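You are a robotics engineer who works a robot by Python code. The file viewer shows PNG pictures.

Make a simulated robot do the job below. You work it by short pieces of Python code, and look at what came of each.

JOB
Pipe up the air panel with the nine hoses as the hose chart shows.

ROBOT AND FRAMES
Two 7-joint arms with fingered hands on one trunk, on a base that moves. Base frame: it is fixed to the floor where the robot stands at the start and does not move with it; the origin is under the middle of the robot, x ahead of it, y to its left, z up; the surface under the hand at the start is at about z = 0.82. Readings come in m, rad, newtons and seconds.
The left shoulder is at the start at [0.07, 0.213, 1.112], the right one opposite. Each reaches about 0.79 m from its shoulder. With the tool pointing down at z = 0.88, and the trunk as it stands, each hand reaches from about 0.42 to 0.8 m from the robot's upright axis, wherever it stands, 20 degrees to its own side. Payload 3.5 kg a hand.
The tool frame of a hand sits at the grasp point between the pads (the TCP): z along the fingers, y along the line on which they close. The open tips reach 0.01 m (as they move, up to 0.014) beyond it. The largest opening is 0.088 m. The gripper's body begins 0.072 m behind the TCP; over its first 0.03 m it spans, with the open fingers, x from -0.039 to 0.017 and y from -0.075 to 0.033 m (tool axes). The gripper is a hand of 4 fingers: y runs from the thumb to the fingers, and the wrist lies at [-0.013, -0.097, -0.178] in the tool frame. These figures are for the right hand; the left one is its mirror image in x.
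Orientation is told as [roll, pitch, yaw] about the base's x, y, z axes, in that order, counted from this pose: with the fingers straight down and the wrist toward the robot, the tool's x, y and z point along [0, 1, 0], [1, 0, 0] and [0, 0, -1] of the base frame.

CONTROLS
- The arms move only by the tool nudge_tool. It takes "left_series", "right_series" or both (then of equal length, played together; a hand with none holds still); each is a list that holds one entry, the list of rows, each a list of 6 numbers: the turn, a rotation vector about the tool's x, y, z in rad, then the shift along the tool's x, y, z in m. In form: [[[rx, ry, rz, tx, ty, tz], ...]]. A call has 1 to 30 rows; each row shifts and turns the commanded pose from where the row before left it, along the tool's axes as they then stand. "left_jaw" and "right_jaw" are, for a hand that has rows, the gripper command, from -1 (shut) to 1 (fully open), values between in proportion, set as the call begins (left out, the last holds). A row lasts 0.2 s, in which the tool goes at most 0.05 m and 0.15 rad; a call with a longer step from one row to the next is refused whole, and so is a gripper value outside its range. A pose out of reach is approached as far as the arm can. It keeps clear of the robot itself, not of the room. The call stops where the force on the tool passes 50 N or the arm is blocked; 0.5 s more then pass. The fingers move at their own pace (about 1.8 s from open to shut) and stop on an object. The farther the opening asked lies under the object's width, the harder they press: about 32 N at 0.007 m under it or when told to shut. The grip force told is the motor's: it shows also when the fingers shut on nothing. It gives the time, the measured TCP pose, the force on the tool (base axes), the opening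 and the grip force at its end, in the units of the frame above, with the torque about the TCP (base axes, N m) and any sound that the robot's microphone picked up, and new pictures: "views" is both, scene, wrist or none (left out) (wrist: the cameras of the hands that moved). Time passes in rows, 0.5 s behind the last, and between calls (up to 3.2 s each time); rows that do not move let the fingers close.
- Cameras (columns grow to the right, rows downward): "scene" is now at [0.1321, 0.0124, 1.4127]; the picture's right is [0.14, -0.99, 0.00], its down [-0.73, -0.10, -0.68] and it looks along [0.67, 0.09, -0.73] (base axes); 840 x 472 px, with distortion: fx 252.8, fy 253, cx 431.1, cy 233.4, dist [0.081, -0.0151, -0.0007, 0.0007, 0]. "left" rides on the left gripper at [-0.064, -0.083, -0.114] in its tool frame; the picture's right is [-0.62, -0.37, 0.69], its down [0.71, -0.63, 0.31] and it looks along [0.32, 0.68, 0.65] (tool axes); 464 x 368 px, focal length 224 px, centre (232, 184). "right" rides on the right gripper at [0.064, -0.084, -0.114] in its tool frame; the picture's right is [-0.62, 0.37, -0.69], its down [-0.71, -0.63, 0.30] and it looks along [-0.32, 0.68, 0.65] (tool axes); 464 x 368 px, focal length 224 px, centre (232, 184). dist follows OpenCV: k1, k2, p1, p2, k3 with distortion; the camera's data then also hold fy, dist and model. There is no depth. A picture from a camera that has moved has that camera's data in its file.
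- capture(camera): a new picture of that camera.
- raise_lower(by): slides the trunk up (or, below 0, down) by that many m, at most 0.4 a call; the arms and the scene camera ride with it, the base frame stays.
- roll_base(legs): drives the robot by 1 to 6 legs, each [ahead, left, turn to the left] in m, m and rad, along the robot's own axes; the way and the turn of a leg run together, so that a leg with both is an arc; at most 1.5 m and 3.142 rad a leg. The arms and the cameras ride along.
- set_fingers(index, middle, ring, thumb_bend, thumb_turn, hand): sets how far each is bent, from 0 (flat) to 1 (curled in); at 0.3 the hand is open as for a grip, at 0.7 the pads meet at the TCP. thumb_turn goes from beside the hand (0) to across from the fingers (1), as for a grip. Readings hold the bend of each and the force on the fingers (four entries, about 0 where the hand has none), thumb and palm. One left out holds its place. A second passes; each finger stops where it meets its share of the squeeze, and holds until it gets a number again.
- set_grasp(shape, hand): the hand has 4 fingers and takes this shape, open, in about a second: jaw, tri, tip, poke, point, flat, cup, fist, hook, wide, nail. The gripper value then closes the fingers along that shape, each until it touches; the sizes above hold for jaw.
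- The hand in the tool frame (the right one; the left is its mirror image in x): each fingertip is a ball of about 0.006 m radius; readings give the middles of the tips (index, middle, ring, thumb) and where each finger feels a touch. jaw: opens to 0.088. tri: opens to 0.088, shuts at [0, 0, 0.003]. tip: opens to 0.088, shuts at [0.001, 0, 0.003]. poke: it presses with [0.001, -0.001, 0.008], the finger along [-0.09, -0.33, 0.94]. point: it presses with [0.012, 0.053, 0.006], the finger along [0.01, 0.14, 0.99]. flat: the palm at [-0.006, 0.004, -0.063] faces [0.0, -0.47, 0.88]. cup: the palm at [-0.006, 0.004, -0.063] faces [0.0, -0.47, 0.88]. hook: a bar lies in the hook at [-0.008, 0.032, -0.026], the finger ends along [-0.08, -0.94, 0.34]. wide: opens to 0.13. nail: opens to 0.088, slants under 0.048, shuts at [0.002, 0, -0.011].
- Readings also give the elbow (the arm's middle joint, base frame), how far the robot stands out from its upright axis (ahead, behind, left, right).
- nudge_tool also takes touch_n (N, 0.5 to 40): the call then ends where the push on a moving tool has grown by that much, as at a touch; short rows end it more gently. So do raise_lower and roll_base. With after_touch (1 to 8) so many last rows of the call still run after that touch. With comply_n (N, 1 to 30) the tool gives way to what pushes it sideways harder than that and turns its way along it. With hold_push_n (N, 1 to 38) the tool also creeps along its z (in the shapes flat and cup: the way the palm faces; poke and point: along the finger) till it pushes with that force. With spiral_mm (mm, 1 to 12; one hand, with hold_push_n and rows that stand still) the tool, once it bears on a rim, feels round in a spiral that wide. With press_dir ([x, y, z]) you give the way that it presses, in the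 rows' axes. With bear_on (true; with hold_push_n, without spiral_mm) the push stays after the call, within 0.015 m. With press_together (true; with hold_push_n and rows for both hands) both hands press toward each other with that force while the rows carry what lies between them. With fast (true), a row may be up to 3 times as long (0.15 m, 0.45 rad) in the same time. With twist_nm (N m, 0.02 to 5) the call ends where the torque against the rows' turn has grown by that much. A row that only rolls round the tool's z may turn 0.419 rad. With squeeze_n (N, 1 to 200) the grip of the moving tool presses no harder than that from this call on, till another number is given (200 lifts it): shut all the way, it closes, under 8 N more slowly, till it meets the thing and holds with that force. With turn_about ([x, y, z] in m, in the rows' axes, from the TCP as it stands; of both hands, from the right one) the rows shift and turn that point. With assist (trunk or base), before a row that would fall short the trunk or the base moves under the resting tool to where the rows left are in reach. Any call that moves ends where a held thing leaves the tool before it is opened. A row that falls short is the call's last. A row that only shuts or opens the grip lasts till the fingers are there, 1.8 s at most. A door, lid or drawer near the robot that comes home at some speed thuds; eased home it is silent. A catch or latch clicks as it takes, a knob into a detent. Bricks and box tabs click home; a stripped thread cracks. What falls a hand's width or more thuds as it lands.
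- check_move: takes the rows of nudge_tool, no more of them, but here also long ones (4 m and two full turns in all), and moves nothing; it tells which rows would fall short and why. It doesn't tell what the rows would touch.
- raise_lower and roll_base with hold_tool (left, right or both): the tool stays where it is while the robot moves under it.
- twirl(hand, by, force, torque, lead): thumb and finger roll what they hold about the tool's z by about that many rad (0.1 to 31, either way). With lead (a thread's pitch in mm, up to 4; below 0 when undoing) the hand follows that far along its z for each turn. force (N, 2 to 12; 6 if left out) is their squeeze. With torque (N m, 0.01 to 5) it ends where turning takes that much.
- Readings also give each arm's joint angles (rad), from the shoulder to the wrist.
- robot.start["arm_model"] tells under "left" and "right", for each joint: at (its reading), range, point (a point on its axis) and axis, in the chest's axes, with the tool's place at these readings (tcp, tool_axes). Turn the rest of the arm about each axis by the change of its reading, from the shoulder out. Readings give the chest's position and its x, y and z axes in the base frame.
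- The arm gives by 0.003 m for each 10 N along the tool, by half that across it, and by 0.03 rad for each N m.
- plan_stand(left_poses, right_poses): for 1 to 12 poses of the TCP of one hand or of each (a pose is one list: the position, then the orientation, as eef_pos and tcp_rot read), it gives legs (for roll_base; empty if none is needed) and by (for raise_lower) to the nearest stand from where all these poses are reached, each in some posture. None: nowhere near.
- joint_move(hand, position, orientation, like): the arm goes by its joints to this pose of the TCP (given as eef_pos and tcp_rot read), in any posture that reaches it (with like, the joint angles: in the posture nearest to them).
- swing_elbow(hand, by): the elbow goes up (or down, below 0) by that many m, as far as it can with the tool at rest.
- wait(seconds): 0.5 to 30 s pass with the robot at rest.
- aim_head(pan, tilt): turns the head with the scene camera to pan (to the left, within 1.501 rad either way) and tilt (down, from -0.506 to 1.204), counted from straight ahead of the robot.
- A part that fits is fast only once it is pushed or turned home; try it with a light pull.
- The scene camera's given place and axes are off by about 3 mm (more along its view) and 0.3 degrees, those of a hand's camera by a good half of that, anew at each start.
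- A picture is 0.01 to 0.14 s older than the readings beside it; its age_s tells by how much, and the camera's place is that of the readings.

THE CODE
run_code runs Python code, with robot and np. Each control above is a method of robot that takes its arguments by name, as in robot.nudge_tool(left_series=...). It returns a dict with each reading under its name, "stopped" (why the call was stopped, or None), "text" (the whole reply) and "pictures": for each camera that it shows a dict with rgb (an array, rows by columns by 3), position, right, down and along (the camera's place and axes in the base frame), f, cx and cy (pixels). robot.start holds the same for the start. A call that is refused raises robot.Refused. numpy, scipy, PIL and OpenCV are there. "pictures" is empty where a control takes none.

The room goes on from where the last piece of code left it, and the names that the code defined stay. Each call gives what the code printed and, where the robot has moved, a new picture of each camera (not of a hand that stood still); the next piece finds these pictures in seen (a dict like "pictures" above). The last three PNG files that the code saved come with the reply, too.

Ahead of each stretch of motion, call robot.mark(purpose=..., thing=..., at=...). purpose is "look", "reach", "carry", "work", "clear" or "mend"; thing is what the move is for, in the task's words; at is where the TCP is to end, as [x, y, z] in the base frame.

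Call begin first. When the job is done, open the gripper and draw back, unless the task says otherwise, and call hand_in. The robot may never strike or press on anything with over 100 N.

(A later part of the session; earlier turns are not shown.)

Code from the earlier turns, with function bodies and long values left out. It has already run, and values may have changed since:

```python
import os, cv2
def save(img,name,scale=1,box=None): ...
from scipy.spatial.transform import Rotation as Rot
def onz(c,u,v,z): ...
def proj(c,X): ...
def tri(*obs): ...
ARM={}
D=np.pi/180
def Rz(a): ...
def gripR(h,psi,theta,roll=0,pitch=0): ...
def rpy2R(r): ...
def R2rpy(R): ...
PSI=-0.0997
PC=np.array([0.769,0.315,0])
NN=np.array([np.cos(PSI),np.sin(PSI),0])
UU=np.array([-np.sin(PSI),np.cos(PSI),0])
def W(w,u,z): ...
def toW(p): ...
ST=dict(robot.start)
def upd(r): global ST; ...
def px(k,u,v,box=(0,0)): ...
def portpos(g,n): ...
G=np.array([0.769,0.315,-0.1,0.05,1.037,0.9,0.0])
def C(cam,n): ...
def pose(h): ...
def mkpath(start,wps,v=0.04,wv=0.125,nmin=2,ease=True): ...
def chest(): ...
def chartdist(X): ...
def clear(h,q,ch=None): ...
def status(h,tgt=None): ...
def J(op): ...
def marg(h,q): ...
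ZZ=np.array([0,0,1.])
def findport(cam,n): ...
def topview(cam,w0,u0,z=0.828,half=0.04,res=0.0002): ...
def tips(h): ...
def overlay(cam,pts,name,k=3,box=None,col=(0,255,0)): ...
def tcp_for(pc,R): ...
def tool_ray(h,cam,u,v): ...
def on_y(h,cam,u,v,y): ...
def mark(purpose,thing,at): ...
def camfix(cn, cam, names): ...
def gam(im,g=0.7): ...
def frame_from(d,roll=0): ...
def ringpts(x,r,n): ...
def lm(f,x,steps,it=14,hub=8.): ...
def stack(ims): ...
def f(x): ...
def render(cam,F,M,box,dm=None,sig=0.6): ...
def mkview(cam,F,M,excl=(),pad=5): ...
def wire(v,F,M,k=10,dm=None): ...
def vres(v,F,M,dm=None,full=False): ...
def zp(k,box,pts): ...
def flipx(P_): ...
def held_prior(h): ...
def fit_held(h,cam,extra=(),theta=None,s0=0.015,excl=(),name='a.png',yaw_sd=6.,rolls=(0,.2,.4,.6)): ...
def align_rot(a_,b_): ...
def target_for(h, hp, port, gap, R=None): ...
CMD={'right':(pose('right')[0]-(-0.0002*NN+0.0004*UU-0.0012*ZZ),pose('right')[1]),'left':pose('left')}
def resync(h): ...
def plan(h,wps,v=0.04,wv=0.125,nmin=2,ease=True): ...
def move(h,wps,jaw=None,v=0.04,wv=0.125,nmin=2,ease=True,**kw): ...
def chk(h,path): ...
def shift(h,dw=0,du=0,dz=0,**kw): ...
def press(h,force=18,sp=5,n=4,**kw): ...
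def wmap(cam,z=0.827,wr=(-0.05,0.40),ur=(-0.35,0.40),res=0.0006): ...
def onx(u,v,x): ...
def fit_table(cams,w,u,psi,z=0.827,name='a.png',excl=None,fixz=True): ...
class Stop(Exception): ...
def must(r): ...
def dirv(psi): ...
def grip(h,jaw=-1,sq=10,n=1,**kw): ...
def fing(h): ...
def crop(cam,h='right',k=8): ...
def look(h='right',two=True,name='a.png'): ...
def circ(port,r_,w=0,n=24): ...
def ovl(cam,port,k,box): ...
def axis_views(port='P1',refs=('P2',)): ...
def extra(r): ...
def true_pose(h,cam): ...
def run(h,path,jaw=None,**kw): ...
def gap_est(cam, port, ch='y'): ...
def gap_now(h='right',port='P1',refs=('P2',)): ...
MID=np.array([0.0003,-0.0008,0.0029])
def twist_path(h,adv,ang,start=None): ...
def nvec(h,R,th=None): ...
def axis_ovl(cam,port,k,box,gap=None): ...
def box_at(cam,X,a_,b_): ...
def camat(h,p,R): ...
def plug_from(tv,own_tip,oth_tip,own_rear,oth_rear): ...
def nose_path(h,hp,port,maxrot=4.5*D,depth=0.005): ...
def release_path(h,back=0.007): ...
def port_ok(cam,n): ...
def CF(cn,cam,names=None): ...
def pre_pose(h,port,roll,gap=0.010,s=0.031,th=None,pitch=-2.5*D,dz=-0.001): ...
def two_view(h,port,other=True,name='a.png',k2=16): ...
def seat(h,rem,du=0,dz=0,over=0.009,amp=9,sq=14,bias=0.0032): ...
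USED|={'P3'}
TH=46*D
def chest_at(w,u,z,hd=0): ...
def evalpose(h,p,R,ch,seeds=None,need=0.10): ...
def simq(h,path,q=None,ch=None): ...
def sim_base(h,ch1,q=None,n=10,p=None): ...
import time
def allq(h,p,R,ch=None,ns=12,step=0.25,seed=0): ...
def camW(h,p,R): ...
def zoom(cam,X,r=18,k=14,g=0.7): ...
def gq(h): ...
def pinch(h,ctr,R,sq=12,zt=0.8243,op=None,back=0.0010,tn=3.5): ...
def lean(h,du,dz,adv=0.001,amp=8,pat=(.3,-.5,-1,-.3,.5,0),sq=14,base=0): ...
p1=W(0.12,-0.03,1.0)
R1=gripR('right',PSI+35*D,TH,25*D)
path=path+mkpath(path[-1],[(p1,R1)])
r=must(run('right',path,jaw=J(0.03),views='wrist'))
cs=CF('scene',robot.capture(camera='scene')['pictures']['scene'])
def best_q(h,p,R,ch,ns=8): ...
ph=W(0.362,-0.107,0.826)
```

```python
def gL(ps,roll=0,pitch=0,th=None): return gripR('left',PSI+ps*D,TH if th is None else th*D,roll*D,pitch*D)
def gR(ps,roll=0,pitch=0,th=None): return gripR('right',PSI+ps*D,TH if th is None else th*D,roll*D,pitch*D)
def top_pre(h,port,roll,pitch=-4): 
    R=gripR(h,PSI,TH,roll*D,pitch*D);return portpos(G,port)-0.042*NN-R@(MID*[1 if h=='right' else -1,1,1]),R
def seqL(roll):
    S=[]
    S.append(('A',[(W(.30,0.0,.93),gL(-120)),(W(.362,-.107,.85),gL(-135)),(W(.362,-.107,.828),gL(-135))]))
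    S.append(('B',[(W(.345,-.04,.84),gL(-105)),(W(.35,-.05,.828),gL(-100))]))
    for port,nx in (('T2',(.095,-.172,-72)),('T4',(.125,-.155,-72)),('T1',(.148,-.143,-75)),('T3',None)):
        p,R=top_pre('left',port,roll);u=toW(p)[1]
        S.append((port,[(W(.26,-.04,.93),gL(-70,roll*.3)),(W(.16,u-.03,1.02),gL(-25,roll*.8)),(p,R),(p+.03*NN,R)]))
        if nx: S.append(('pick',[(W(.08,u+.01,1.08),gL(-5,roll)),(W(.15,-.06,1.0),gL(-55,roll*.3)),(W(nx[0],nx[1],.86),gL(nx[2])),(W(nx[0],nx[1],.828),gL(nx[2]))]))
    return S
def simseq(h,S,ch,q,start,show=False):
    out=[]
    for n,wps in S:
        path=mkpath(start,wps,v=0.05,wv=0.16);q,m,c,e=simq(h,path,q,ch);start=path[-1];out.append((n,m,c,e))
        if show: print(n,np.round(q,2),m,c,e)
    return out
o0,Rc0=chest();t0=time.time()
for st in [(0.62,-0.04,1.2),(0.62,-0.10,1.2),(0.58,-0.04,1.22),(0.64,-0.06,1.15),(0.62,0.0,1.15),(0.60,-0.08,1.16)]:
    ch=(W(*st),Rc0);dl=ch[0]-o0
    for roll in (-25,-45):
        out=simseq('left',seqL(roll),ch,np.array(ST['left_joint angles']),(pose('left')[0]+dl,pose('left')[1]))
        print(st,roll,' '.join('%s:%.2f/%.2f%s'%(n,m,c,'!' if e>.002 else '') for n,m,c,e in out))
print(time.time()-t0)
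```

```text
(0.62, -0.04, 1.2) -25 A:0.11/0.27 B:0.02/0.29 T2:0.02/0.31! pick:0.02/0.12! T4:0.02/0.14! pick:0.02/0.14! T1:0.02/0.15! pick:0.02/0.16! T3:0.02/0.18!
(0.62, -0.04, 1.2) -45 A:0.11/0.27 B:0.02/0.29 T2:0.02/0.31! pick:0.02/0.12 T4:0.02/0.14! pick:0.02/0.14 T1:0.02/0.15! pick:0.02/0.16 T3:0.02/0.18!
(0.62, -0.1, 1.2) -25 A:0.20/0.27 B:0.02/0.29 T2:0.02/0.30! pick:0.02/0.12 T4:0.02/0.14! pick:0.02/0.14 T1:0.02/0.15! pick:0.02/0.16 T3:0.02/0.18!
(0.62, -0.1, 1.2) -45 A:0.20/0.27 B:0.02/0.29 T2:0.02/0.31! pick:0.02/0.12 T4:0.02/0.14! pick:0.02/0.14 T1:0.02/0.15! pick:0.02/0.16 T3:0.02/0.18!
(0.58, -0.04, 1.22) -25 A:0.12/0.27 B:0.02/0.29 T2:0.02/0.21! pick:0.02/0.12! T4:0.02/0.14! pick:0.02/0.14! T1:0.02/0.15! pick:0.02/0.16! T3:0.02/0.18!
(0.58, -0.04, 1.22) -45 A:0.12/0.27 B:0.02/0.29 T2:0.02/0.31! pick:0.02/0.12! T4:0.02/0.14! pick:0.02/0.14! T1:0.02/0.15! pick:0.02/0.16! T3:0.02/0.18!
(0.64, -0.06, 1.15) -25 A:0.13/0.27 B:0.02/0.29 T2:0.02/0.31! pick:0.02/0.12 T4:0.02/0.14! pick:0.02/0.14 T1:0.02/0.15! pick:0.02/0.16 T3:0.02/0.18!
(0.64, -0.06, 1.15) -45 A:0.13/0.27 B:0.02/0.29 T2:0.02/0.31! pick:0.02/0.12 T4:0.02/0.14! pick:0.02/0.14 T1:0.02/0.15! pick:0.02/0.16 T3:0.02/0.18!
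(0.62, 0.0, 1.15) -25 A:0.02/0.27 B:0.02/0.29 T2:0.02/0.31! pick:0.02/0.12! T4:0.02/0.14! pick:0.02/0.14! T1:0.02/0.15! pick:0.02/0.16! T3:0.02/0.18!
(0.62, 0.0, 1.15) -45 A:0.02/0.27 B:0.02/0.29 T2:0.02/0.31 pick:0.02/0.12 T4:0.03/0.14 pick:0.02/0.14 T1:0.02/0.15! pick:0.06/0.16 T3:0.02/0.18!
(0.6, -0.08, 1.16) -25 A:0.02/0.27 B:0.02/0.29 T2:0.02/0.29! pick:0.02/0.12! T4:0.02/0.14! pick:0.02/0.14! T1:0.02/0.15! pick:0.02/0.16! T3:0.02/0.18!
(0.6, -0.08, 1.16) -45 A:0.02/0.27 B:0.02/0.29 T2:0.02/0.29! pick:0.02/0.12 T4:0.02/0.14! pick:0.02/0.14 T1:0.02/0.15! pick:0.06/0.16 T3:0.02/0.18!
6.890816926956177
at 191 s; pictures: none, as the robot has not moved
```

```python
print(ARM['left']['lim'].T)
for st in [(0.64,-0.06,1.15),(0.70,-0.03,1.225),(0.70,0.03,1.15)]:
    ch=(W(*st),Rc0);dl=ch[0]-o0;print(st)
    out=simseq('left',seqL(-45)[:5],ch,np.array(ST['left_joint angles']),(pose('left')[0]+dl,pose('left')[1]),show=True)
for st in [(0.70,-0.03,1.225),(0.64,-0.06,1.15),(0.62,-0.04,1.22)]:
    ch=(W(*st),Rc0);print(st)
    for port in ('T1','T4'):
        for roll in (-20,-45,-70): print('  ',port,roll,best_q('left',*top_pre('left',port,roll),ch))
    print('  B1',best_q('left',W(.095,-.172,.828),gL(-72),ch))
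```

```text
[[-1.1519 -0.4014 -2.5656  0.0349 -1.4661 -2.0071 -3.002 ]
 [ 2.9671  2.5656  2.5656  2.5133  1.4661  2.0071  3.002 ]]
(0.64, -0.06, 1.15)
A [ 1.87 -0.27 -0.04  2.11 -1.13  0.34 -0.64] 0.13 0.267 0.0
B [ 1.58  0.1   0.01  2.41 -1.45  0.79 -1.16] 0.02 0.29 0.0
T2 [ 2.48 -0.1  -0.16  1.65 -0.18 -0.31  2.16] 0.02 0.313 0.012
pick [ 1.88 -0.38  0.44  1.53  0.26  0.64  0.94] 0.02 0.121 0.0
T4 [ 2.42  0.02  0.41  1.59  0.42 -0.31  2.06] 0.02 0.136 0.021
(0.7, -0.03, 1.225)
A [ 1.63 -0.25 -0.    1.64 -0.96  0.23 -0.41] 0.15 0.267 0.0
B [ 1.55 -0.05  0.05  1.97 -1.05  0.81 -0.54] 0.2 0.29 0.0
T2 [ 2.09  0.19  0.46  1.28  0.49 -0.26  1.75] 0.34 0.314 0.0
pick [ 1.44 -0.38  0.41  0.87  0.18  0.41  0.64] 0.02 0.122 0.001
T4 [ 2.02  0.01  0.64  1.15  0.67 -0.26  1.81] 0.06 0.136 0.0
(0.7, 0.03, 1.15)
A [ 1.9  -0.38  0.15  1.76 -0.86  0.28 -0.21] 0.02 0.268 0.0
B [ 1.9  -0.28  0.21  2.14 -0.74  0.94 -0.1 ] 0.06 0.29 0.0
T2 [ 2.22  0.04  0.49  1.23  0.56 -0.43  1.84] 0.15 0.314 0.0
pick [ 1.51 -0.38  0.81  0.85  0.4   0.39  0.4 ] 0.02 0.123 0.007
T4 [ 1.94 -0.09  1.11  0.78  1.15 -0.19  1.46] 0.1 0.136 0.0
(0.7, -0.03, 1.225)
   T1 -20 (array([ 2.17,  0.04,  0.34,  1.43,  0.72, -0.11,  1.67]), 0.45, 0.358)
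   T1 -45 (array([ 2.24,  0.01, -0.1 ,  1.49, -0.09, -0.23,  2.07]), 0.41, 0.428)
   T1 -70 (array([ 2.1 ,  0.04, -0.43,  1.35, -0.79, -0.14,  2.42]), 0.45, 0.486)
   T4 -20 (array([ 1.93, -0.15,  0.84,  1.03,  1.21, -0.04,  1.53]), 0.25, 0.222)
   T4 -45 (array([ 2.13, -0.  ,  0.54,  1.37,  0.57, -0.21,  1.97]), 0.4, 0.286)
   T4 -70 (array([ 2.16,  0.08,  0.27,  1.48, -0.08, -0.15,  2.26]), 0.49, 0.339)
  B1 (array([ 0.95, -0.06,  1.63,  0.88,  0.07,  0.58, -0.83]), 0.35, 0.121)
(0.64, -0.06, 1.15)
   T1 -20 (array([ 2.51,  0.09,  0.24,  1.77,  0.63, -0.14,  1.72]), 0.46, 0.358)
   T1 -45 (array([ 2.55,  0.03, -0.19,  1.77, -0.15, -0.26,  2.  ]), 0.42, 0.428)
   T1 -70 (array([ 2.36,  0.01, -0.6 ,  1.64, -0.94, -0.18,  2.33]), 0.41, 0.486)
   T4 -20 (array([ 2.36, -0.09,  0.67,  1.57,  1.03, -0.23,  1.82]), 0.32, 0.222)
   T4 -45 (array([ 2.48,  0.07,  0.47,  1.74,  0.48, -0.24,  2.07]), 0.48, 0.286)
   T4 -70 (array([ 2.51,  0.02,  0.03,  1.8 , -0.32, -0.14,  2.37]), 0.42, 0.339)
  B1 (array([1.59, 0.01, 0.93, 1.53, 0.36, 0.76, 0.3 ]), 0.41, 0.121)
(0.62, -0.04, 1.22)
   T1 -20 (array([2.38, 0.05, 0.27, 1.86, 0.64, 0.04, 1.87]), 0.45, 0.36)
   T1 -45 (array([ 2.44,  0.03, -0.12,  1.88, -0.09, -0.03,  2.  ]), 0.43, 0.428)
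   T1 -70 (array([ 2.29,  0.07, -0.44,  1.78, -0.77, -0.03,  2.17]), 0.47, 0.486)
   T4 -20 (array([ 2.19, -0.11,  0.74,  1.62,  1.1 , -0.06,  1.95]), 0.29, 0.222)
   T4 -45 (array([ 2.35,  0.01,  0.48,  1.81,  0.47, -0.05,  2.17]), 0.41, 0.286)
   T4 -70 (array([ 2.37,  0.01,  0.1 ,  1.88, -0.25,  0.07,  2.32]), 0.41, 0.339)
  B1 (array([ 1.27,  0.02,  1.05,  1.36,  0.15,  0.84, -0.1 ]), 0.42, 0.121)
at 191 s; pictures: none, as the robot has not moved
```

```python
def ride(h,ch):
    o0,R0=chest();p,R=pose(h);Q=ch[1]@R0.T;return (ch[0]+Q@(p-o0),Q@R)
t0=time.time();res=[]
for w_ in (0.67,0.71):
  for u_ in (-0.1,-0.04,0.03):
    for hd in (0,-15,-28):
        st=(w_,u_,1.225);ch=(W(*st),Rz(hd*D)@Rc0)
        out=simseq('left',seqL(-50),ch,np.array(ST['left_joint angles']),ride('left',ch))
        print(st,hd,' '.join('%s:%.2f%s'%(n,m,'!' if e>.002 else '') for n,m,c,e in out))
print(time.time()-t0)
```

```text
(0.67, -0.1, 1.225) 0 A:0.25 B:0.18 T2:0.21 pick:0.02 T4:0.03 pick:0.02 T1:0.03 pick:0.02 T3:0.03
(0.67, -0.1, 1.225) -15 A:0.17 B:0.02 T2:0.02 pick:0.02 T4:0.02! pick:0.02 T1:0.02! pick:0.02 T3:0.02!
(0.67, -0.1, 1.225) -28 A:0.12 B:0.02 T2:0.02! pick:0.02! T4:0.02! pick:0.02! T1:0.02! pick:0.02 T3:0.02!
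(0.67, -0.04, 1.225) 0 A:0.15 B:0.21 T2:0.23 pick:0.02 T4:0.05 pick:0.02 T1:0.05 pick:0.02 T3:0.05
(0.67, -0.04, 1.225) -15 A:0.20 B:0.02 T2:0.03 pick:0.02 T4:0.02! pick:0.02 T1:0.02! pick:0.02 T3:0.02!
(0.67, -0.04, 1.225) -28 A:0.14 B:0.02 T2:0.02! pick:0.02 T4:0.02! pick:0.02! T1:0.02! pick:0.02! T3:0.02!
(0.67, 0.03, 1.225) 0 A:0.02 B:0.07 T2:0.24 pick:0.02! T4:0.10 pick:0.09 T1:0.15 pick:0.11 T3:0.17
(0.67, 0.03, 1.225) -15 A:0.23 B:0.05 T2:0.09 pick:0.02 T4:0.02 pick:0.02 T1:0.02! pick:0.02 T3:0.02
(0.67, 0.03, 1.225) -28 A:0.14 B:0.02 T2:0.02! pick:0.02! T4:0.02! pick:0.02! T1:0.02! pick:0.02! T3:0.02!
(0.71, -0.1, 1.225) 0 A:0.26 B:0.31 T2:0.34 pick:0.02 T4:0.03 pick:0.02 T1:0.03 pick:0.02 T3:0.03
(0.71, -0.1, 1.225) -15 A:0.21 B:0.10 T2:0.13 pick:0.04 T4:0.02 pick:0.02 T1:0.02 pick:0.02 T3:0.02
(0.71, -0.1, 1.225) -28 A:0.14 B:0.02 T2:0.02 pick:0.05 T4:0.02! pick:0.02! T1:0.02! pick:0.02! T3:0.02!
(0.71, -0.04, 1.225) 0 A:0.17 B:0.23 T2:0.38 pick:0.02 T4:0.06 pick:0.02 T1:0.05 pick:0.02 T3:0.04
(0.71, -0.04, 1.225) -15 A:0.26 B:0.13 T2:0.17 pick:0.07 T4:0.08 pick:0.02 T1:0.02 pick:0.02 T3:0.03
(0.71, -0.04, 1.225) -28 A:0.18 B:0.02 T2:0.02 pick:0.10 T4:0.02! pick:0.02 T1:0.02! pick:0.02! T3:0.02!
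(0.71, 0.03, 1.225) 0 A:0.02 B:0.07 T2:0.21 pick:0.02! T4:0.03 pick:0.02 T1:0.24 pick:0.18 T3:0.22
(0.71, 0.03, 1.225) -15 A:0.26 B:0.31 T2:0.23 pick:0.20 T4:0.25 pick:0.21 T1:0.12 pick:0.16 T3:0.19
(0.71, 0.03, 1.225) -28 A:0.23 B:0.02 T2:0.06 pick:0.23 T4:0.07 pick:0.30 T1:0.02! pick:0.02! T3:0.02!
8.630200862884521
at 191 s; pictures: none, as the robot has not moved
```

```python
chN=(W(0.71,0.035,1.225),Rz(-14*D)@Rc0)
out=simseq('left',seqL(-50),chN,np.array(ST['left_joint angles']),ride('left',chN));print(out,toW(ride('left',chN)[0]))
def inview(h,p,R,X):
    c=camat(h,p,R);uv=proj(c,np.array(X));return uv,c
rng=np.random.default_rng(1);cands=[]
TG=[portpos(G,'T1')-.03*NN,portpos(G,'T4')-.03*NN,portpos(G,'T7')]
for i in range(6000):
    p=W(rng.uniform(0.03,0.12),rng.uniform(-0.30,-0.15),rng.uniform(1.13,1.22));R=gR(rng.uniform(60,140),rng.uniform(-40,30),rng.uniform(-20,40))
    uv,c=inview('right',p,R,TG)
    if (uv[:,0]<25).any() or (uv[:,0]>440).any() or (uv[:,1]<20).any() or (uv[:2,1]>135).any() and (uv[:2,0]>170).any() or (uv[:,1]>340).any(): continue
    cw=toW(c['position']);wr=p+R@np.array([-.013,-.097,-.178])
    if chartdist(wr)<0.13 or chartdist(c['position'])<0.08 or chartdist((wr+p)/2)<0.1: continue
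    v=toW(TG[1])-cw;el=np.arctan2(-v[2],np.hypot(v[0],v[1]))/D
    cands.append((el+60*np.linalg.norm(v)+100*abs(cw[0]-0.08),p,R,cw,el,uv))
cands.sort(key=lambda x:x[0]);print(len(cands))
good=[]
for s,p,R,cw,el,uv in cands[:40]:
    path=plan('right',[(W(.11,-.08,1.12),Rot.from_matrix([CMD['right'][1],R]).mean().as_matrix()),(p,R)]);q,m,c,e=simq('right',path)
    q2,mm,cc,e2=sim_base('right',chN,q,p=(p,R))
    if e<.002 and e2<.002 and min(m,mm)>0.15: good.append((p,R));print(len(good)-1,np.round(toW(p),3),np.round(cw,3),round(el),np.round(uv).tolist(),m,c,mm,cc,np.round(q2,2))
```

```text
[('A', 0.23, 0.267, 0.0), ('B', 0.28, 0.29, 0.0), ('T2', 0.26, 0.314, 0.0), ('pick', 0.18, 0.121, 0.0), ('T4', 0.23, 0.136, 0.0), ('pick', 0.19, 0.14, 0.0), ('T1', 0.14, 0.156, 0.0), ('pick', 0.16, 0.161, 0.0), ('T3', 0.19, 0.179, 0.0)] [0.115  0.1222 1.0331]
1971
at 191 s; pictures: none, as the robot has not moved
```

```python
good=[]
for s,p,R,cw,el,uv in cands[:400:2]:
    path=plan('right',[(W(.11,-.08,1.12),Rot.from_matrix([CMD['right'][1],R]).mean().as_matrix()),(p,R)],v=.08,wv=.25);q,m,c,e=simq('right',path)
    if e>.002 or m<.1: continue
    q2,mm,cc,e2=sim_base('right',chN,q,n=4,p=(p,R))
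    if e2<.002 and mm>0.1:
        good.append((p,R));print(len(good)-1,np.round(toW(p),3),np.round(cw,3),round(el),np.round(uv).tolist(),m,c,mm,cc,np.round(q2,2),np.round(R2rpy(R),2))
    if len(good)>10: break
print(len(good))
```

```text
0 [ 0.062 -0.203  1.145] [ 0.162 -0.287  1.226] 29 [[79.0, 170.0], [110.0, 203.0], [181.0, 247.0]] 0.53 0.131 0.18 0.13 [ 1.58  0.2   1.28  0.22 -0.02 -1.26 -0.79] [ 0.78 -0.42  0.31]
1 [ 0.044 -0.214  1.171] [ 0.159 -0.294  1.236] 29 [[36.0, 202.0], [70.0, 237.0], [148.0, 282.0]] 0.51 0.132 0.22 0.133 [ 1.58  0.25  1.36  0.26 -0.11 -1.15 -0.74] [ 0.82 -0.53  0.2 ]
2 [ 0.069 -0.265  1.131] [ 0.187 -0.31   1.219] 26 [[33.0, 69.0], [66.0, 115.0], [134.0, 177.0]] 0.54 0.157 0.72 0.157 [ 1.78  0.49  1.13  0.75  0.19 -0.87 -1.13] [ 0.39 -0.4   0.36]
3 [ 0.077 -0.238  1.145] [ 0.186 -0.312  1.224] 26 [[100.0, 112.0], [118.0, 151.0], [166.0, 211.0]] 0.53 0.158 0.43 0.161 [ 1.71  0.35  1.16  0.47  0.09 -1.2  -1.18] [ 0.39 -0.46  0.6 ]
4 [ 0.08  -0.161  1.131] [ 0.177 -0.236  1.224] 31 [[111.0, 134.0], [141.0, 176.0], [209.0, 239.0]] 0.55 0.146 0.69 0.147 [ 1.74  0.35  1.17  0.72  0.12 -0.98 -0.96] [ 0.57 -0.36  0.47]
5 [ 0.068 -0.252  1.154] [ 0.176 -0.329  1.233] 27 [[63.0, 153.0], [91.0, 185.0], [154.0, 229.0]] 0.47 0.144 0.16 0.144 [ 1.61  0.27  1.26  0.2  -0.   -1.3  -0.88] [ 0.69 -0.46  0.32]
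6 [ 0.076 -0.225  1.157] [ 0.169 -0.312  1.244] 29 [[90.0, 177.0], [121.0, 205.0], [187.0, 239.0]] 0.54 0.14 0.23 0.14 [ 1.61  0.27  1.27  0.26  0.01 -1.31 -0.7 ] [ 0.87 -0.34  0.26]
7 [ 0.088 -0.158  1.161] [ 0.196 -0.25   1.221] 29 [[109.0, 179.0], [133.0, 220.0], [196.0, 288.0]] 0.52 0.14 0.81 0.141 [ 1.69  0.45  1.24  0.85 -0.13 -0.95 -0.97] [ 0.55 -0.61  0.55]
8 [ 0.053 -0.204  1.179] [ 0.169 -0.284  1.242] 31 [[52.0, 182.0], [80.0, 222.0], [149.0, 280.0]] 0.51 0.15 0.45 0.152 [ 1.65  0.34  1.29  0.49 -0.1  -1.07 -0.86] [ 0.66 -0.58  0.35]
9
at 191 s; pictures: none, as the robot has not moved
```

```python
pk=W(0.072,-0.225,1.14);Rk=rpy2R([0.45,-0.38,0.42]);uv,c=inview('right',pk,Rk,TG);print(np.round(uv),toW(c['position']))
path=plan('right',[(W(.11,-.085,1.12),Rot.from_matrix([CMD['right'][1],Rk]).mean().as_matrix()),(pk,Rk)])
q,m,c_,e=simq('right',path);print(m,c_,e,sim_base('right',chN,q,p=(pk,Rk)),min(chartdist(p) for p,R in path),min(chartdist(camat('right',p,R)['position']) for p,R in path))
assert m>.2 and c_>.1
mark('clear','right hand, out of the way',pk)
r=must(run('right',path))
def legs_to(ch):
    o0,R0=chest();x0,y0,h0=ST['robot x, y, heading'];dh=np.arctan2(*(ch[1]@R0.T)[[1,0],0])
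    b=np.array([x0,y0,0]);b1=ch[0]+Rz(dh)@(b-o0)
    v=Rz(-(h0+dh/2))@np.array([b1[0]-x0,b1[1]-y0,0]);k=1 if abs(dh)<1e-6 else (dh/2)/np.sin(dh/2)
    return [[float(v[0]*k),float(v[1]*k),float(dh)]]
print(legs_to(chN))
```

```text
[[ 69. 100.]
 [ 98. 144.]
 [161. 205.]] [ 0.1825 -0.2825  1.2304]
0.54 0.163 0.0 (array([ 1.7832,  0.4289,  1.1404,  0.7265,  0.1852, -0.9398, -1.0792]), 0.69, 0.164, 0.0) 0.09029141669320133 0.14894696449688943
right W[ 0.0727 -0.2249  1.1414] F[0.0, -0.3, 0.2] w0.0321 grip0.0 stop=None err [0.7 0.1 1.4] 0.002 
   q [ 1.98  0.98  0.92  0.94  0.18 -1.04 -1.17] elb [ 0.45 -0.31  1.28] chart [0.35, 0.198, 0.165, 0.099, 0.151] chestz 1.2259
[[-0.0069039463828419415, -0.09814378573819417, -0.24434720529512374]]
at 195 s; pictures: scene, right
```

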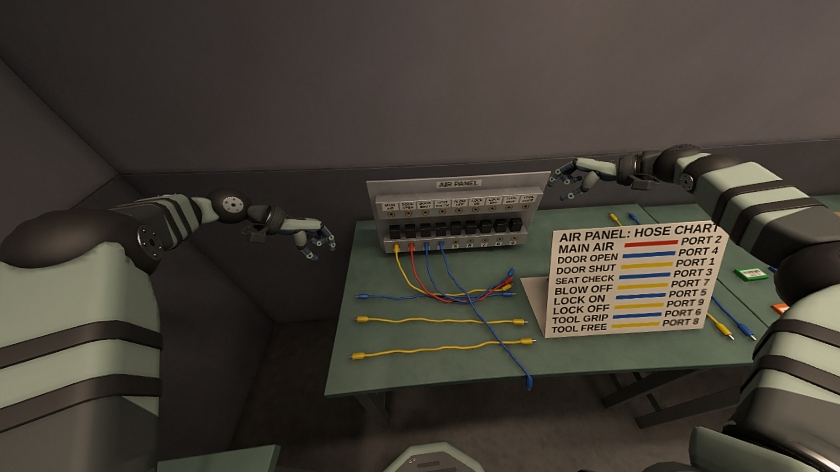

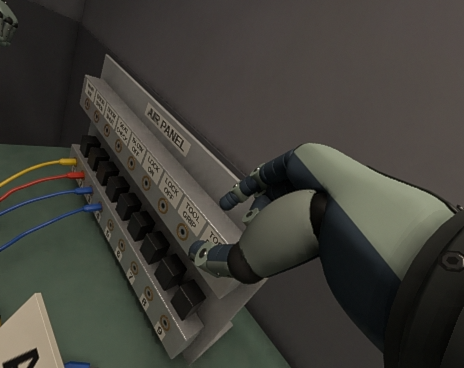

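```python
mark('reach','free end of the blue hose from port 4',ph)
r=must(upd(robot.roll_base(legs=legs_to(chN),hold_tool='right')));resync('right');resync('left')
print(ST['robot x, y, heading'],toW(chest()[0]));status('right');status('left')
cs=CF('scene',r['pictures']['scene']);cl=CF('left',robot.capture(camera='left')['pictures']['left'])
save(wmap(cs,wr=(0.25,0.46),ur=(-0.22,0.05),res=0.0003),'a.png')
```

```text
[0.0671, 0.4266, -0.342] [0.708  0.0354 1.2263]
right W[ 0.0721 -0.2255  1.1399] F[-0.1, 0.8, 0.2] w0.0321 grip0.0 stop=None 
   q [ 1.81  0.45  1.06  0.78  0.08 -0.92 -0.98] elb [ 0.45 -0.35  1.28] chart [0.353, 0.194, 0.167, 0.1, 0.152] chestz 1.2263
left W[0.1125 0.123  1.0338] F[0.5, 0.1, 0.2] w0.0287 grip0.1 stop=None 
   q [ 2.01  0.31 -0.27  1.01 -1.21 -0.65 -0.22] elb [0.31 0.26 1.32] chart [0.538, 0.516, 0.459, 0.324, 0.396] chestz 1.2263
  refs ['T3', 'T4', 'T5', 'T6', 'T7', 'T8', 'T9', 'P5', 'P6', 'P7', 'P8', 'P9'] camfix scene [-0.   0.1  0.  -0.6  0.1 -0.1] [ 0.   -0.01 -0.03  0.04  0.01 -0.02 -0.05 -0.01 -0.    0.06  0.08 -0.01 -0.05  0.03  0.02 -0.08  0.01 -0.01  0.03  0.07  0.03 -0.05 -0.05  0.02]
  refs ['T6', 'T7', 'T8', 'T9', 'P7', 'P8', 'P9'] camfix left [-0.   0.2 -0.8 -1.4  0.3 -0.5] [-0.06 -0.06 -0.11 -0.16 -0.05 -0.07 -0.14 -0.14  0.27  0.25  0.38  0.29 -0.22  0.08]
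at 198 s; pictures: scene, left, a.png
```

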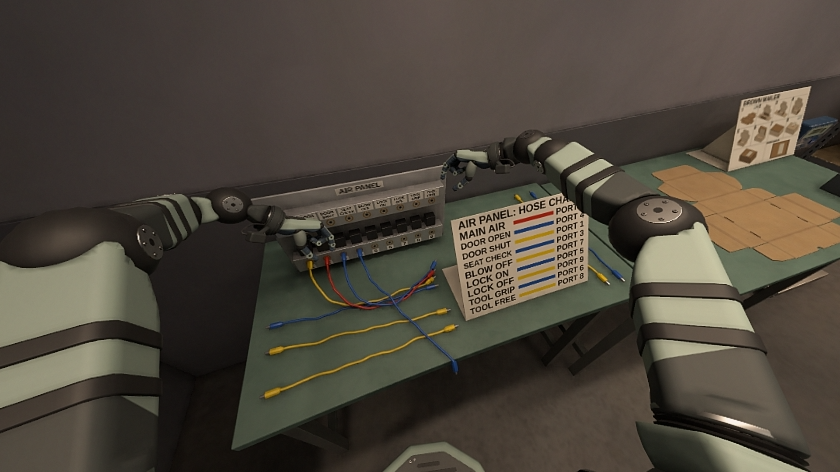

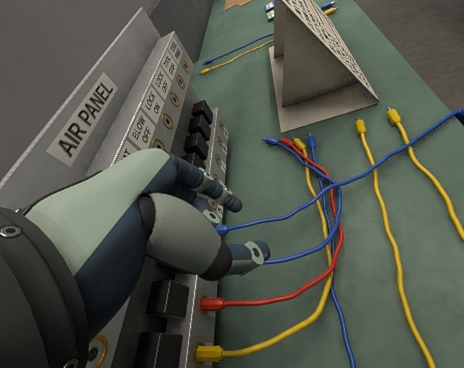

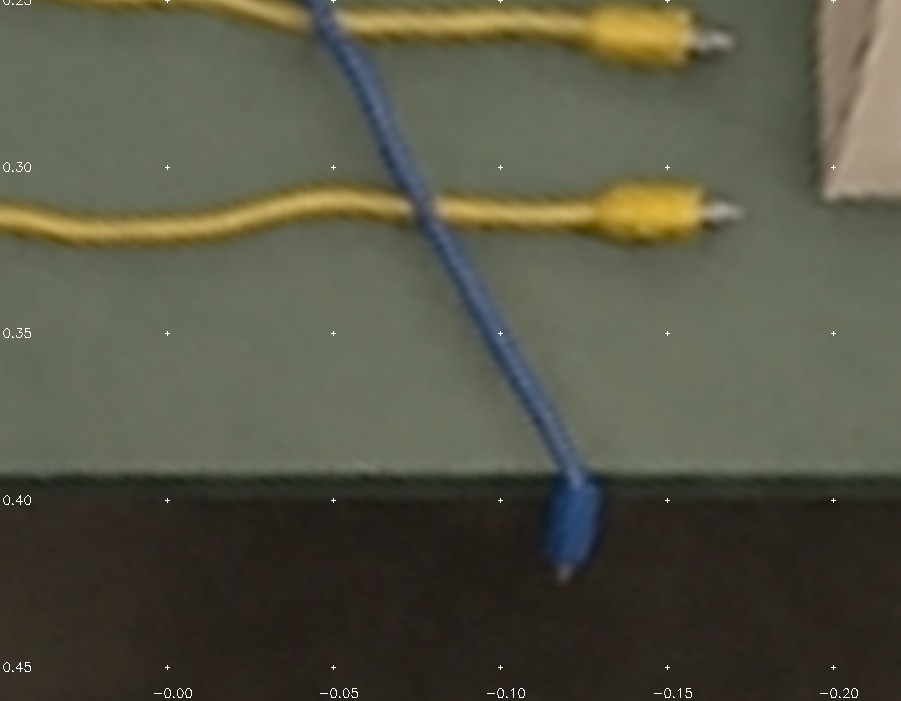

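```python
ML=MID*[-1,1,1]
def tc(h,X,R): return np.array(X)-R@(MID*[1 if h=='right' else -1,1,1])
Rh=gL(-138);xh=W(0.364,-0.1075,0.827)
path=plan('left',[(W(.27,0.0,.925),gL(-118)),(tc('left',xh+.02*ZZ,Rh),Rh)]);print(len(path),simq('left',path))
c=chk('left',path)
mark('reach','free end of the blue hose from port 4',tc('left',xh,Rh))
r=must(run('left',path,jaw=J(0.022),views='wrist'))
cam=CF('left',r['pictures']['left']);save(topview(cam,0.364,-0.1075,.824,half=0.05,res=0.00015),'a.png');print(toW(tips('left')))
```

```text
12 (array([ 1.6964, -0.1558,  0.0219,  1.7462, -0.9368,  0.3381, -0.3791]), 0.25, 0.267, 0.0)
every row is in reach
left W[ 0.3632 -0.1084  0.8497] F[0.6, 0.4, -0.3] w0.0198 grip0.2 stop=None err [ 1.4 -1.8  0.8] 0.004 
   q [ 1.7  -0.15  0.03  1.76 -0.93  0.35 -0.39] elb [0.32 0.12 1.24] chart [0.383, 0.317, 0.267, 0.11, 0.234] chestz 1.2291
  refs [] 
[[ 0.3535 -0.1226  0.8471]
 [ 0.3411 -0.0848  0.8724]
 [ 0.3316 -0.0723  0.8682]
 [ 0.3762 -0.096   0.8469]]
at 201 s; pictures: scene, left, a.png
```

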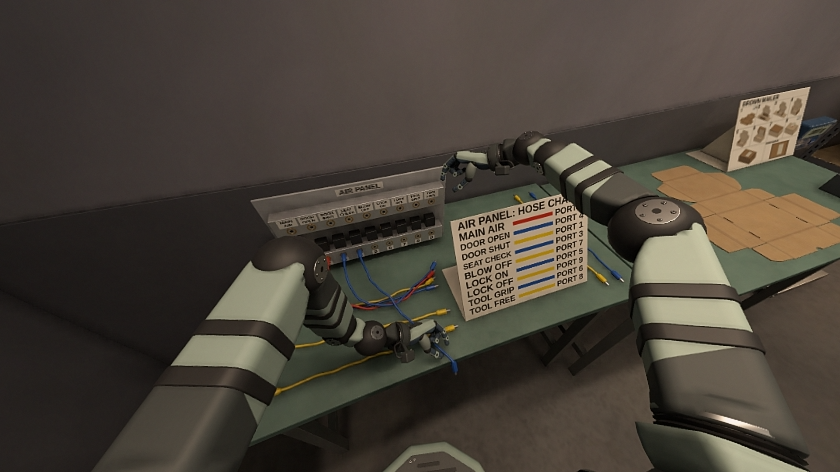

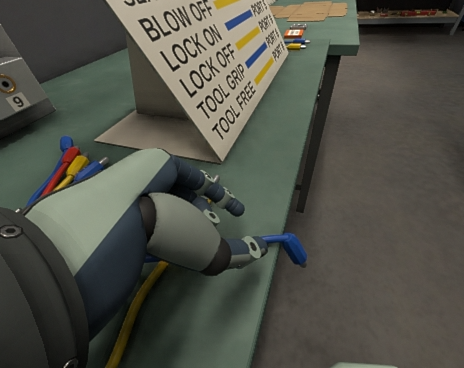

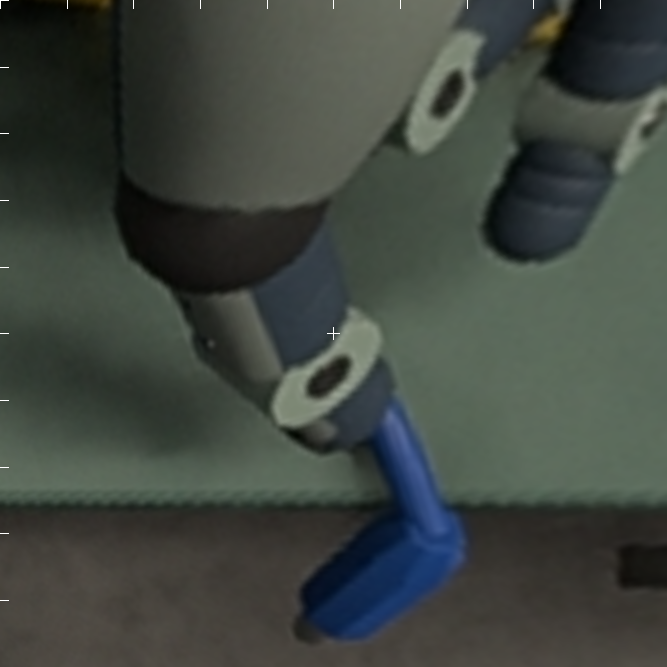

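```python
def pinch(h,ctr,R,sq=12,zt=0.8243,op=None,back=0.0004,tn=3.5,wmin=0.006):
    m=MID*[1 if h=='right' else -1,1,1];c_=np.array(ctr,float);c_[2]=zt;pg=c_-R@m
    off=0.6*(CMD[h][0]-pose(h)[0]);pg=pg+off
    d_=CMD[h][0][2]-pg[2]
    wps=[(pg+min(0.012,d_*.6)*ZZ,R),(pg,R)] if d_>0.008 else [(pg,R)]
    path=plan(h,wps,v=0.006,ease=False);path.append((path[-1][0]+back*ZZ,R))
    r=run(h,path,touch_n=tn,after_touch=1,jaw=None if op is None else J(op))
    zz=(pose(h)[0]+pose(h)[1]@m)[2];print('   mid',toW(pose(h)[0]+pose(h)[1]@m),'want',toW(c_))
    if zz>zt+0.0048: raise Stop('not down')
    r=grip(h,sq=sq,n=4,views='wrist');gq(h)
    save(cv2.resize(gam(r['pictures'][h]['rgb'][170:270,(140 if h=='right' else 184):(280 if h=='right' else 324)]),None,fx=7,fy=7,interpolation=cv2.INTER_CUBIC),'a.png')
    if ST[h+'_width']<wmin or ST[h+'_grip_force']<2: raise Stop('no grip')
    return r
r=pinch('left',W(0.364,-0.1085,0.827),Rh,sq=9,wmin=0.0005)
```

```text
left W[ 0.362  -0.1054  0.8311] F[-0.9, -0.4, 0.2] w0.0198 grip0.0 stop=stopped in row 5 (left hand): the force on the tool changed by as much as was asked; the commanded pose now lies on the row's line, as far along as the tool got err [0.8 1.3 4.9] 0.002 
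   q [ 1.63 -0.14  0.03  1.69 -0.92  0.34 -0.4 ] elb [0.32 0.12 1.21] chart [0.377, 0.315, 0.264, 0.106, 0.227] chestz 1.2291
   mid [ 0.3642 -0.1063  0.8292] want [ 0.364  -0.1085  0.8243]
Traceback (most recent call last):
  File "code122", line 15, in <module>
    r=pinch('left',W(0.364,-0.1085,0.827),Rh,sq=9,wmin=0.0005)
  File "code122", line 10, in pinch
    if zz>zt+0.0048: raise Stop('not down')
                     ^^^^^^^^^^^^^^^^^^^^^^
Stop: not down
at 203 s; pictures: scene, left
```

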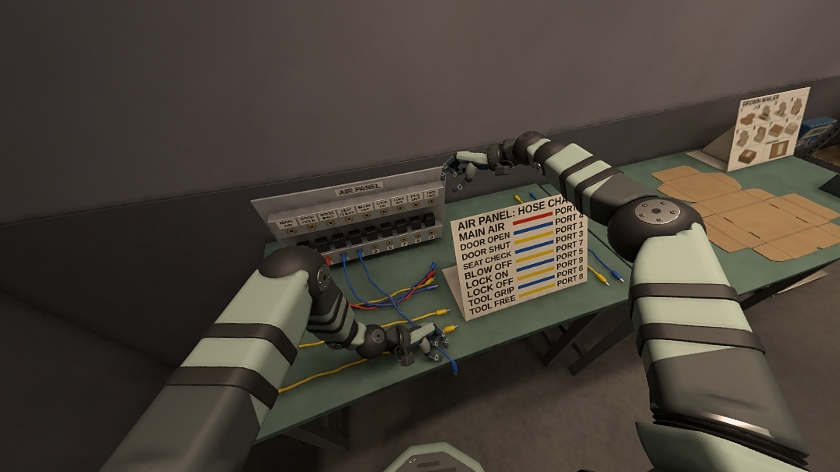

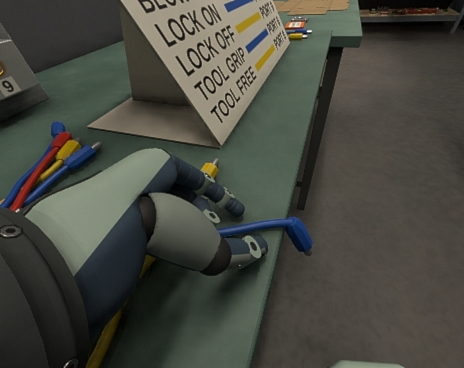

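```python
p0,R0=CMD['left']
r=run('left',[(p0-0.001*ZZ-0.001*UU,R0)]*4,jaw=-1,squeeze_n=9,views='wrist');fing('left');gq('left')
save(cv2.resize(gam(r['pictures']['left']['rgb'][170:270,184:324]),None,fx=7,fy=7,interpolation=cv2.INTER_CUBIC),'a.png')
```

```text
left W[ 0.3623 -0.106   0.831 ] F[0.5, 1.3, 3.3] w0.0000 grip4.0 stop=None err [0.2 0.5 0.9] 0.002 
   q [ 1.62 -0.15  0.03  1.68 -0.92  0.34 -0.39] elb [0.32 0.12 1.22] chart [0.377, 0.314, 0.263, 0.106, 0.226] chestz 1.2291
   tips [-0.0015, 0.0067, 0.0044] [-0.0008, -0.0059, 0.0037] ff [0.1, 0.0, 0.0, 0.0, 1.9, 0.0] touch [None, None, None, [0.004, -0.0091, 0.0102]] t 204.3
   gq: no touch
at 204 s; pictures: scene, left, a.png
```

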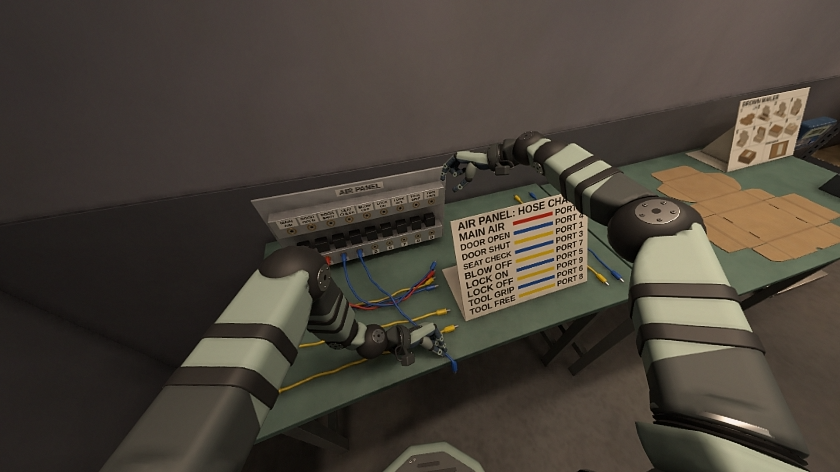

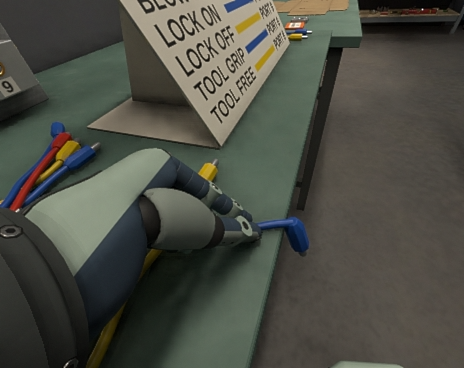

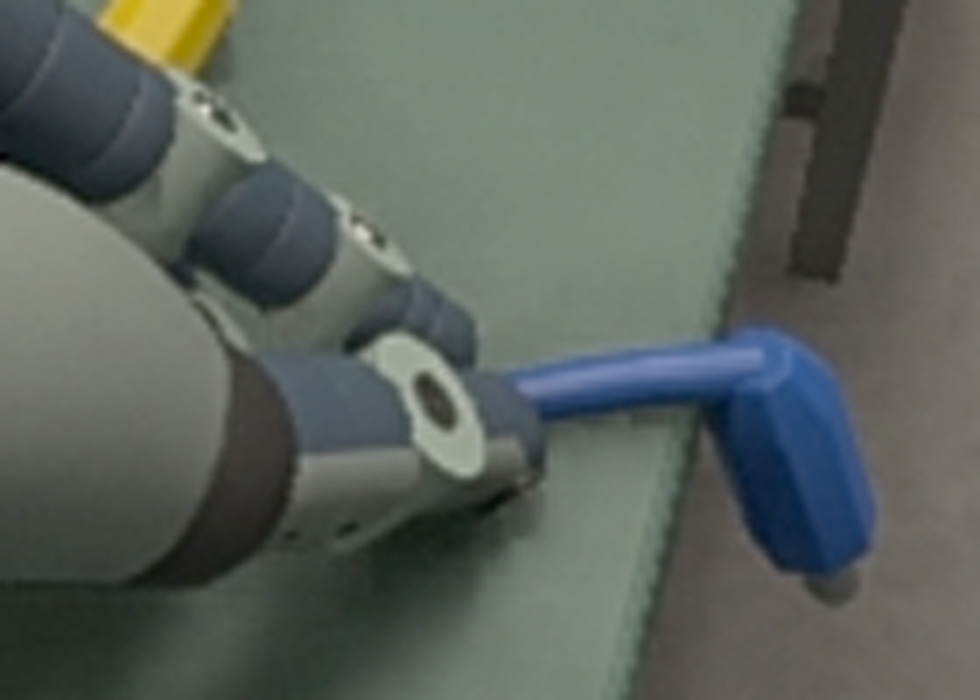

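```python
c2=C(r['pictures']['left'],'left');cs=CF('scene',robot.capture(camera='scene')['pictures']['scene'])
a,oa=zoom(cs,W(0.375,-0.113,.826),22,16,0.6)
b=cv2.resize(gam(c2['rgb'][195:260,215:315],0.6),None,fx=11,fy=11,interpolation=cv2.INTER_CUBIC)
save(stack([a,b]),'a.png');print(oa)
print(toW(tips('left')),proj(c2,tips('left')))
for z in (0.822,0.826,0.83,0.834):
    print(z,'left',toW(onz(c2,*px(7,765,358,(184,170)),z)),toW(onz(c2,*px(7,540,393,(184,170)),z)))
```

```text
refs ['T1', 'T2', 'T3', 'T4', 'T5', 'T6', 'T7', 'T8', 'T9', 'P5', 'P6', 'P7', 'P8', 'P9'] camfix scene [ 0.   0.1  0.2 -0.5  0.1 -0.3] [ 0.07  0.08 -0.    0.01  0.01 -0.01  0.05  0.    0.   -0.06 -0.06  0.    0.02  0.07  0.1  -0.01 -0.01  0.03 -0.02  0.    0.05 -0.05 -0.01 -0.06 -0.15  0.02
 -0.08  0.  ]
(424, 332)
[[ 0.3609 -0.1137  0.8289]
 [ 0.3402 -0.0824  0.8537]
 [ 0.3307 -0.0699  0.8495]
 [ 0.3685 -0.1037  0.8289]] [[244.2044 216.7144]
 [191.8975 223.4065]
 [168.3278 241.0871]
 [250.3967 230.72  ]]
0.822 left [ 0.3941 -0.1257  0.822 ] [ 0.373  -0.1145  0.822 ]
0.826 left [ 0.3942 -0.1226  0.826 ] [ 0.3737 -0.1117  0.826 ]
0.83 left [ 0.3942 -0.1195  0.83  ] [ 0.3743 -0.1089  0.83  ]
0.834 left [ 0.3943 -0.1164  0.834 ] [ 0.375  -0.1062  0.834 ]
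at 205 s; pictures: a.png
```

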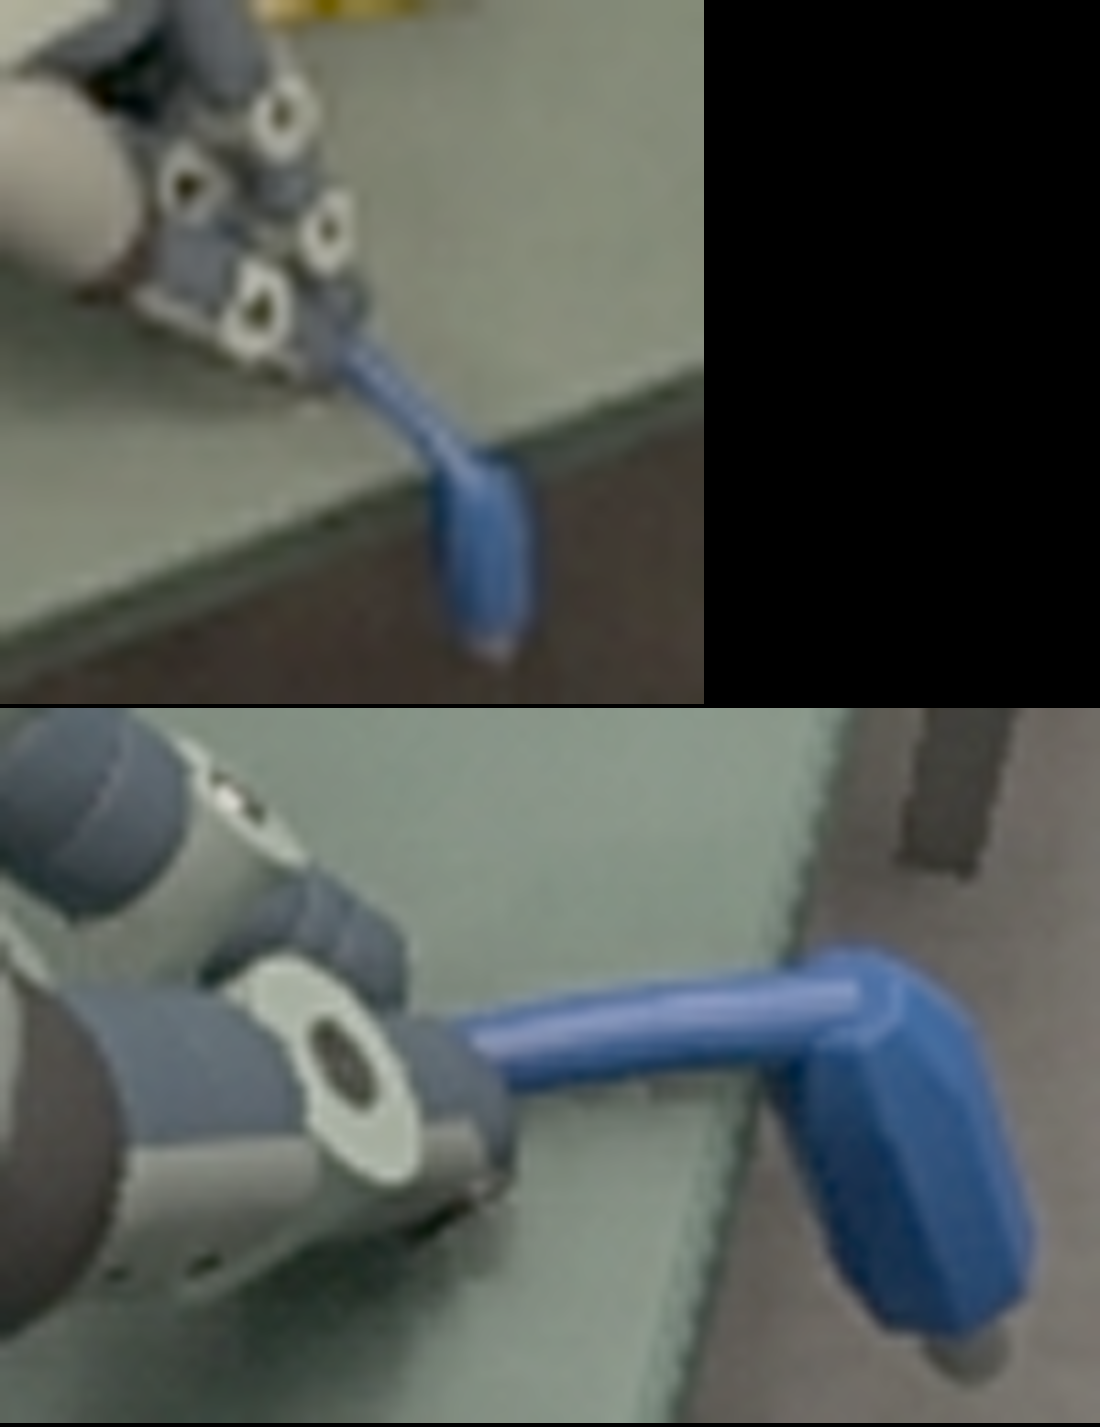

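```python
def tv_ray(cam,w0,u0,z,half,res,x,y):
    X=W(w0+y*res-half,u0-(x*res-half),z);return (cam,*proj(cam,np.array([X]))[0])
Jn,e=tri((c2,*px(11,870,287,(215,195))),(cs,*px(16,475,480,oa)),tv_ray(cam,0.364,-0.1075,.824,.05,.00015,437,535));print(toW(Jn),e)
Tp,e=tri((c2,*px(11,968,660,(215,195))),(cs,*px(16,497,652,oa)),tv_ray(cam,0.364,-0.1075,.824,.05,.00015,305,630));print(toW(Tp),e,np.linalg.norm(Tp-Jn))
d_=(Tp-Jn)/np.linalg.norm(Tp-Jn);print(toW(PC+d_))
def Rd(h,d,y,th=None):
    # hand for a plug along d, pinch line (thumb->index) nearest to y
    th=TH if th is None else th;y=y-(y@d)*d;y/=np.linalg.norm(y);up=np.cross(y,d) if h=='right' else np.cross(d,y)
    x=np.sin(th)*d+np.cos(th)*up;z=np.cos(th)*d-np.sin(th)*up
    if h=='left': x=-x
    return np.stack([x,np.cross(z,x),z],1)
print(np.abs(Rd('left',NN,UU)-gL(0)).max(),np.abs(Rd('right',NN,-UU)-gR(0)).max())
xp=Jn+0.0145*d_
for a in (90,80,70):
    y=np.cos(a*D)*NN-np.sin(a*D)*UU;R=Rd('left',d_,y);pgx=tc('left',xp,R)
    p0,R0=CMD['left'];path=plan('left',[(p0+.02*ZZ,R0),(pgx-0.035*R[:,2],R),(pgx,R)]);q,m,c_,e=simq('left',path)
    p,Rt=top_pre('left','T2',-50)
    path2=mkpath((pgx,R),[(pgx+.05*ZZ+0.005*-NN,R),(W(.30,-.06,.96),gL(-110,0,-15)),(W(.16,.06,1.03),gL(-40,-35)),(p,Rt)])
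    print(a,np.round(R2rpy(R),2),np.round(q,2),m,c_,e,simq('left',path2,q),len(path),len(path2),np.round(toW((pgx+(R@np.array([[0,.018,.003],[0,-.018,.003]]).T).T)),3).tolist())
```

```text
[ 0.3946 -0.1244  0.8229] [0.0006, 0.0003, 0.0007]
[ 0.4091 -0.1248  0.7826] [0.0023, 0.0002, 0.0025] 0.04288217237222733
[ 0.3395 -0.0086 -0.9406]
0.0 0.0
90 [ 0.46 -0.01 -1.67] [ 1.71 -0.38  0.53  1.94  0.18  0.94 -1.11] 0.02 0.262 0.0 (array([2.0185, 0.7254, 0.938 , 1.6167, 0.9393, 0.1215, 1.6482]), 0.05, 0.286, 0.0) 14 33 [[0.399, -0.143, 0.809], [0.399, -0.107, 0.809]]
80 [ 0.46  0.05 -1.52] [ 1.63 -0.38  0.71  1.89  0.66  0.92 -0.79] 0.02 0.259 0.0 (array([1.8959, 0.7776, 1.1506, 1.5937, 1.0601, 0.1925, 1.5743]), 0.04, 0.285, 0.0) 14 32 [[0.396, -0.143, 0.808], [0.402, -0.108, 0.81]]
70 [ 0.47  0.1  -1.36] [ 1.5  -0.37  0.88  1.78  1.04  0.88 -0.6 ] 0.02 0.256 0.0 (array([1.7243, 0.8136, 1.4323, 1.563 , 1.1998, 0.2911, 1.4901]), 0.04, 0.284, 0.0) 14 31 [[0.393, -0.142, 0.807], [0.404, -0.108, 0.811]]
at 205 s; pictures: none, as the robot has not moved
```

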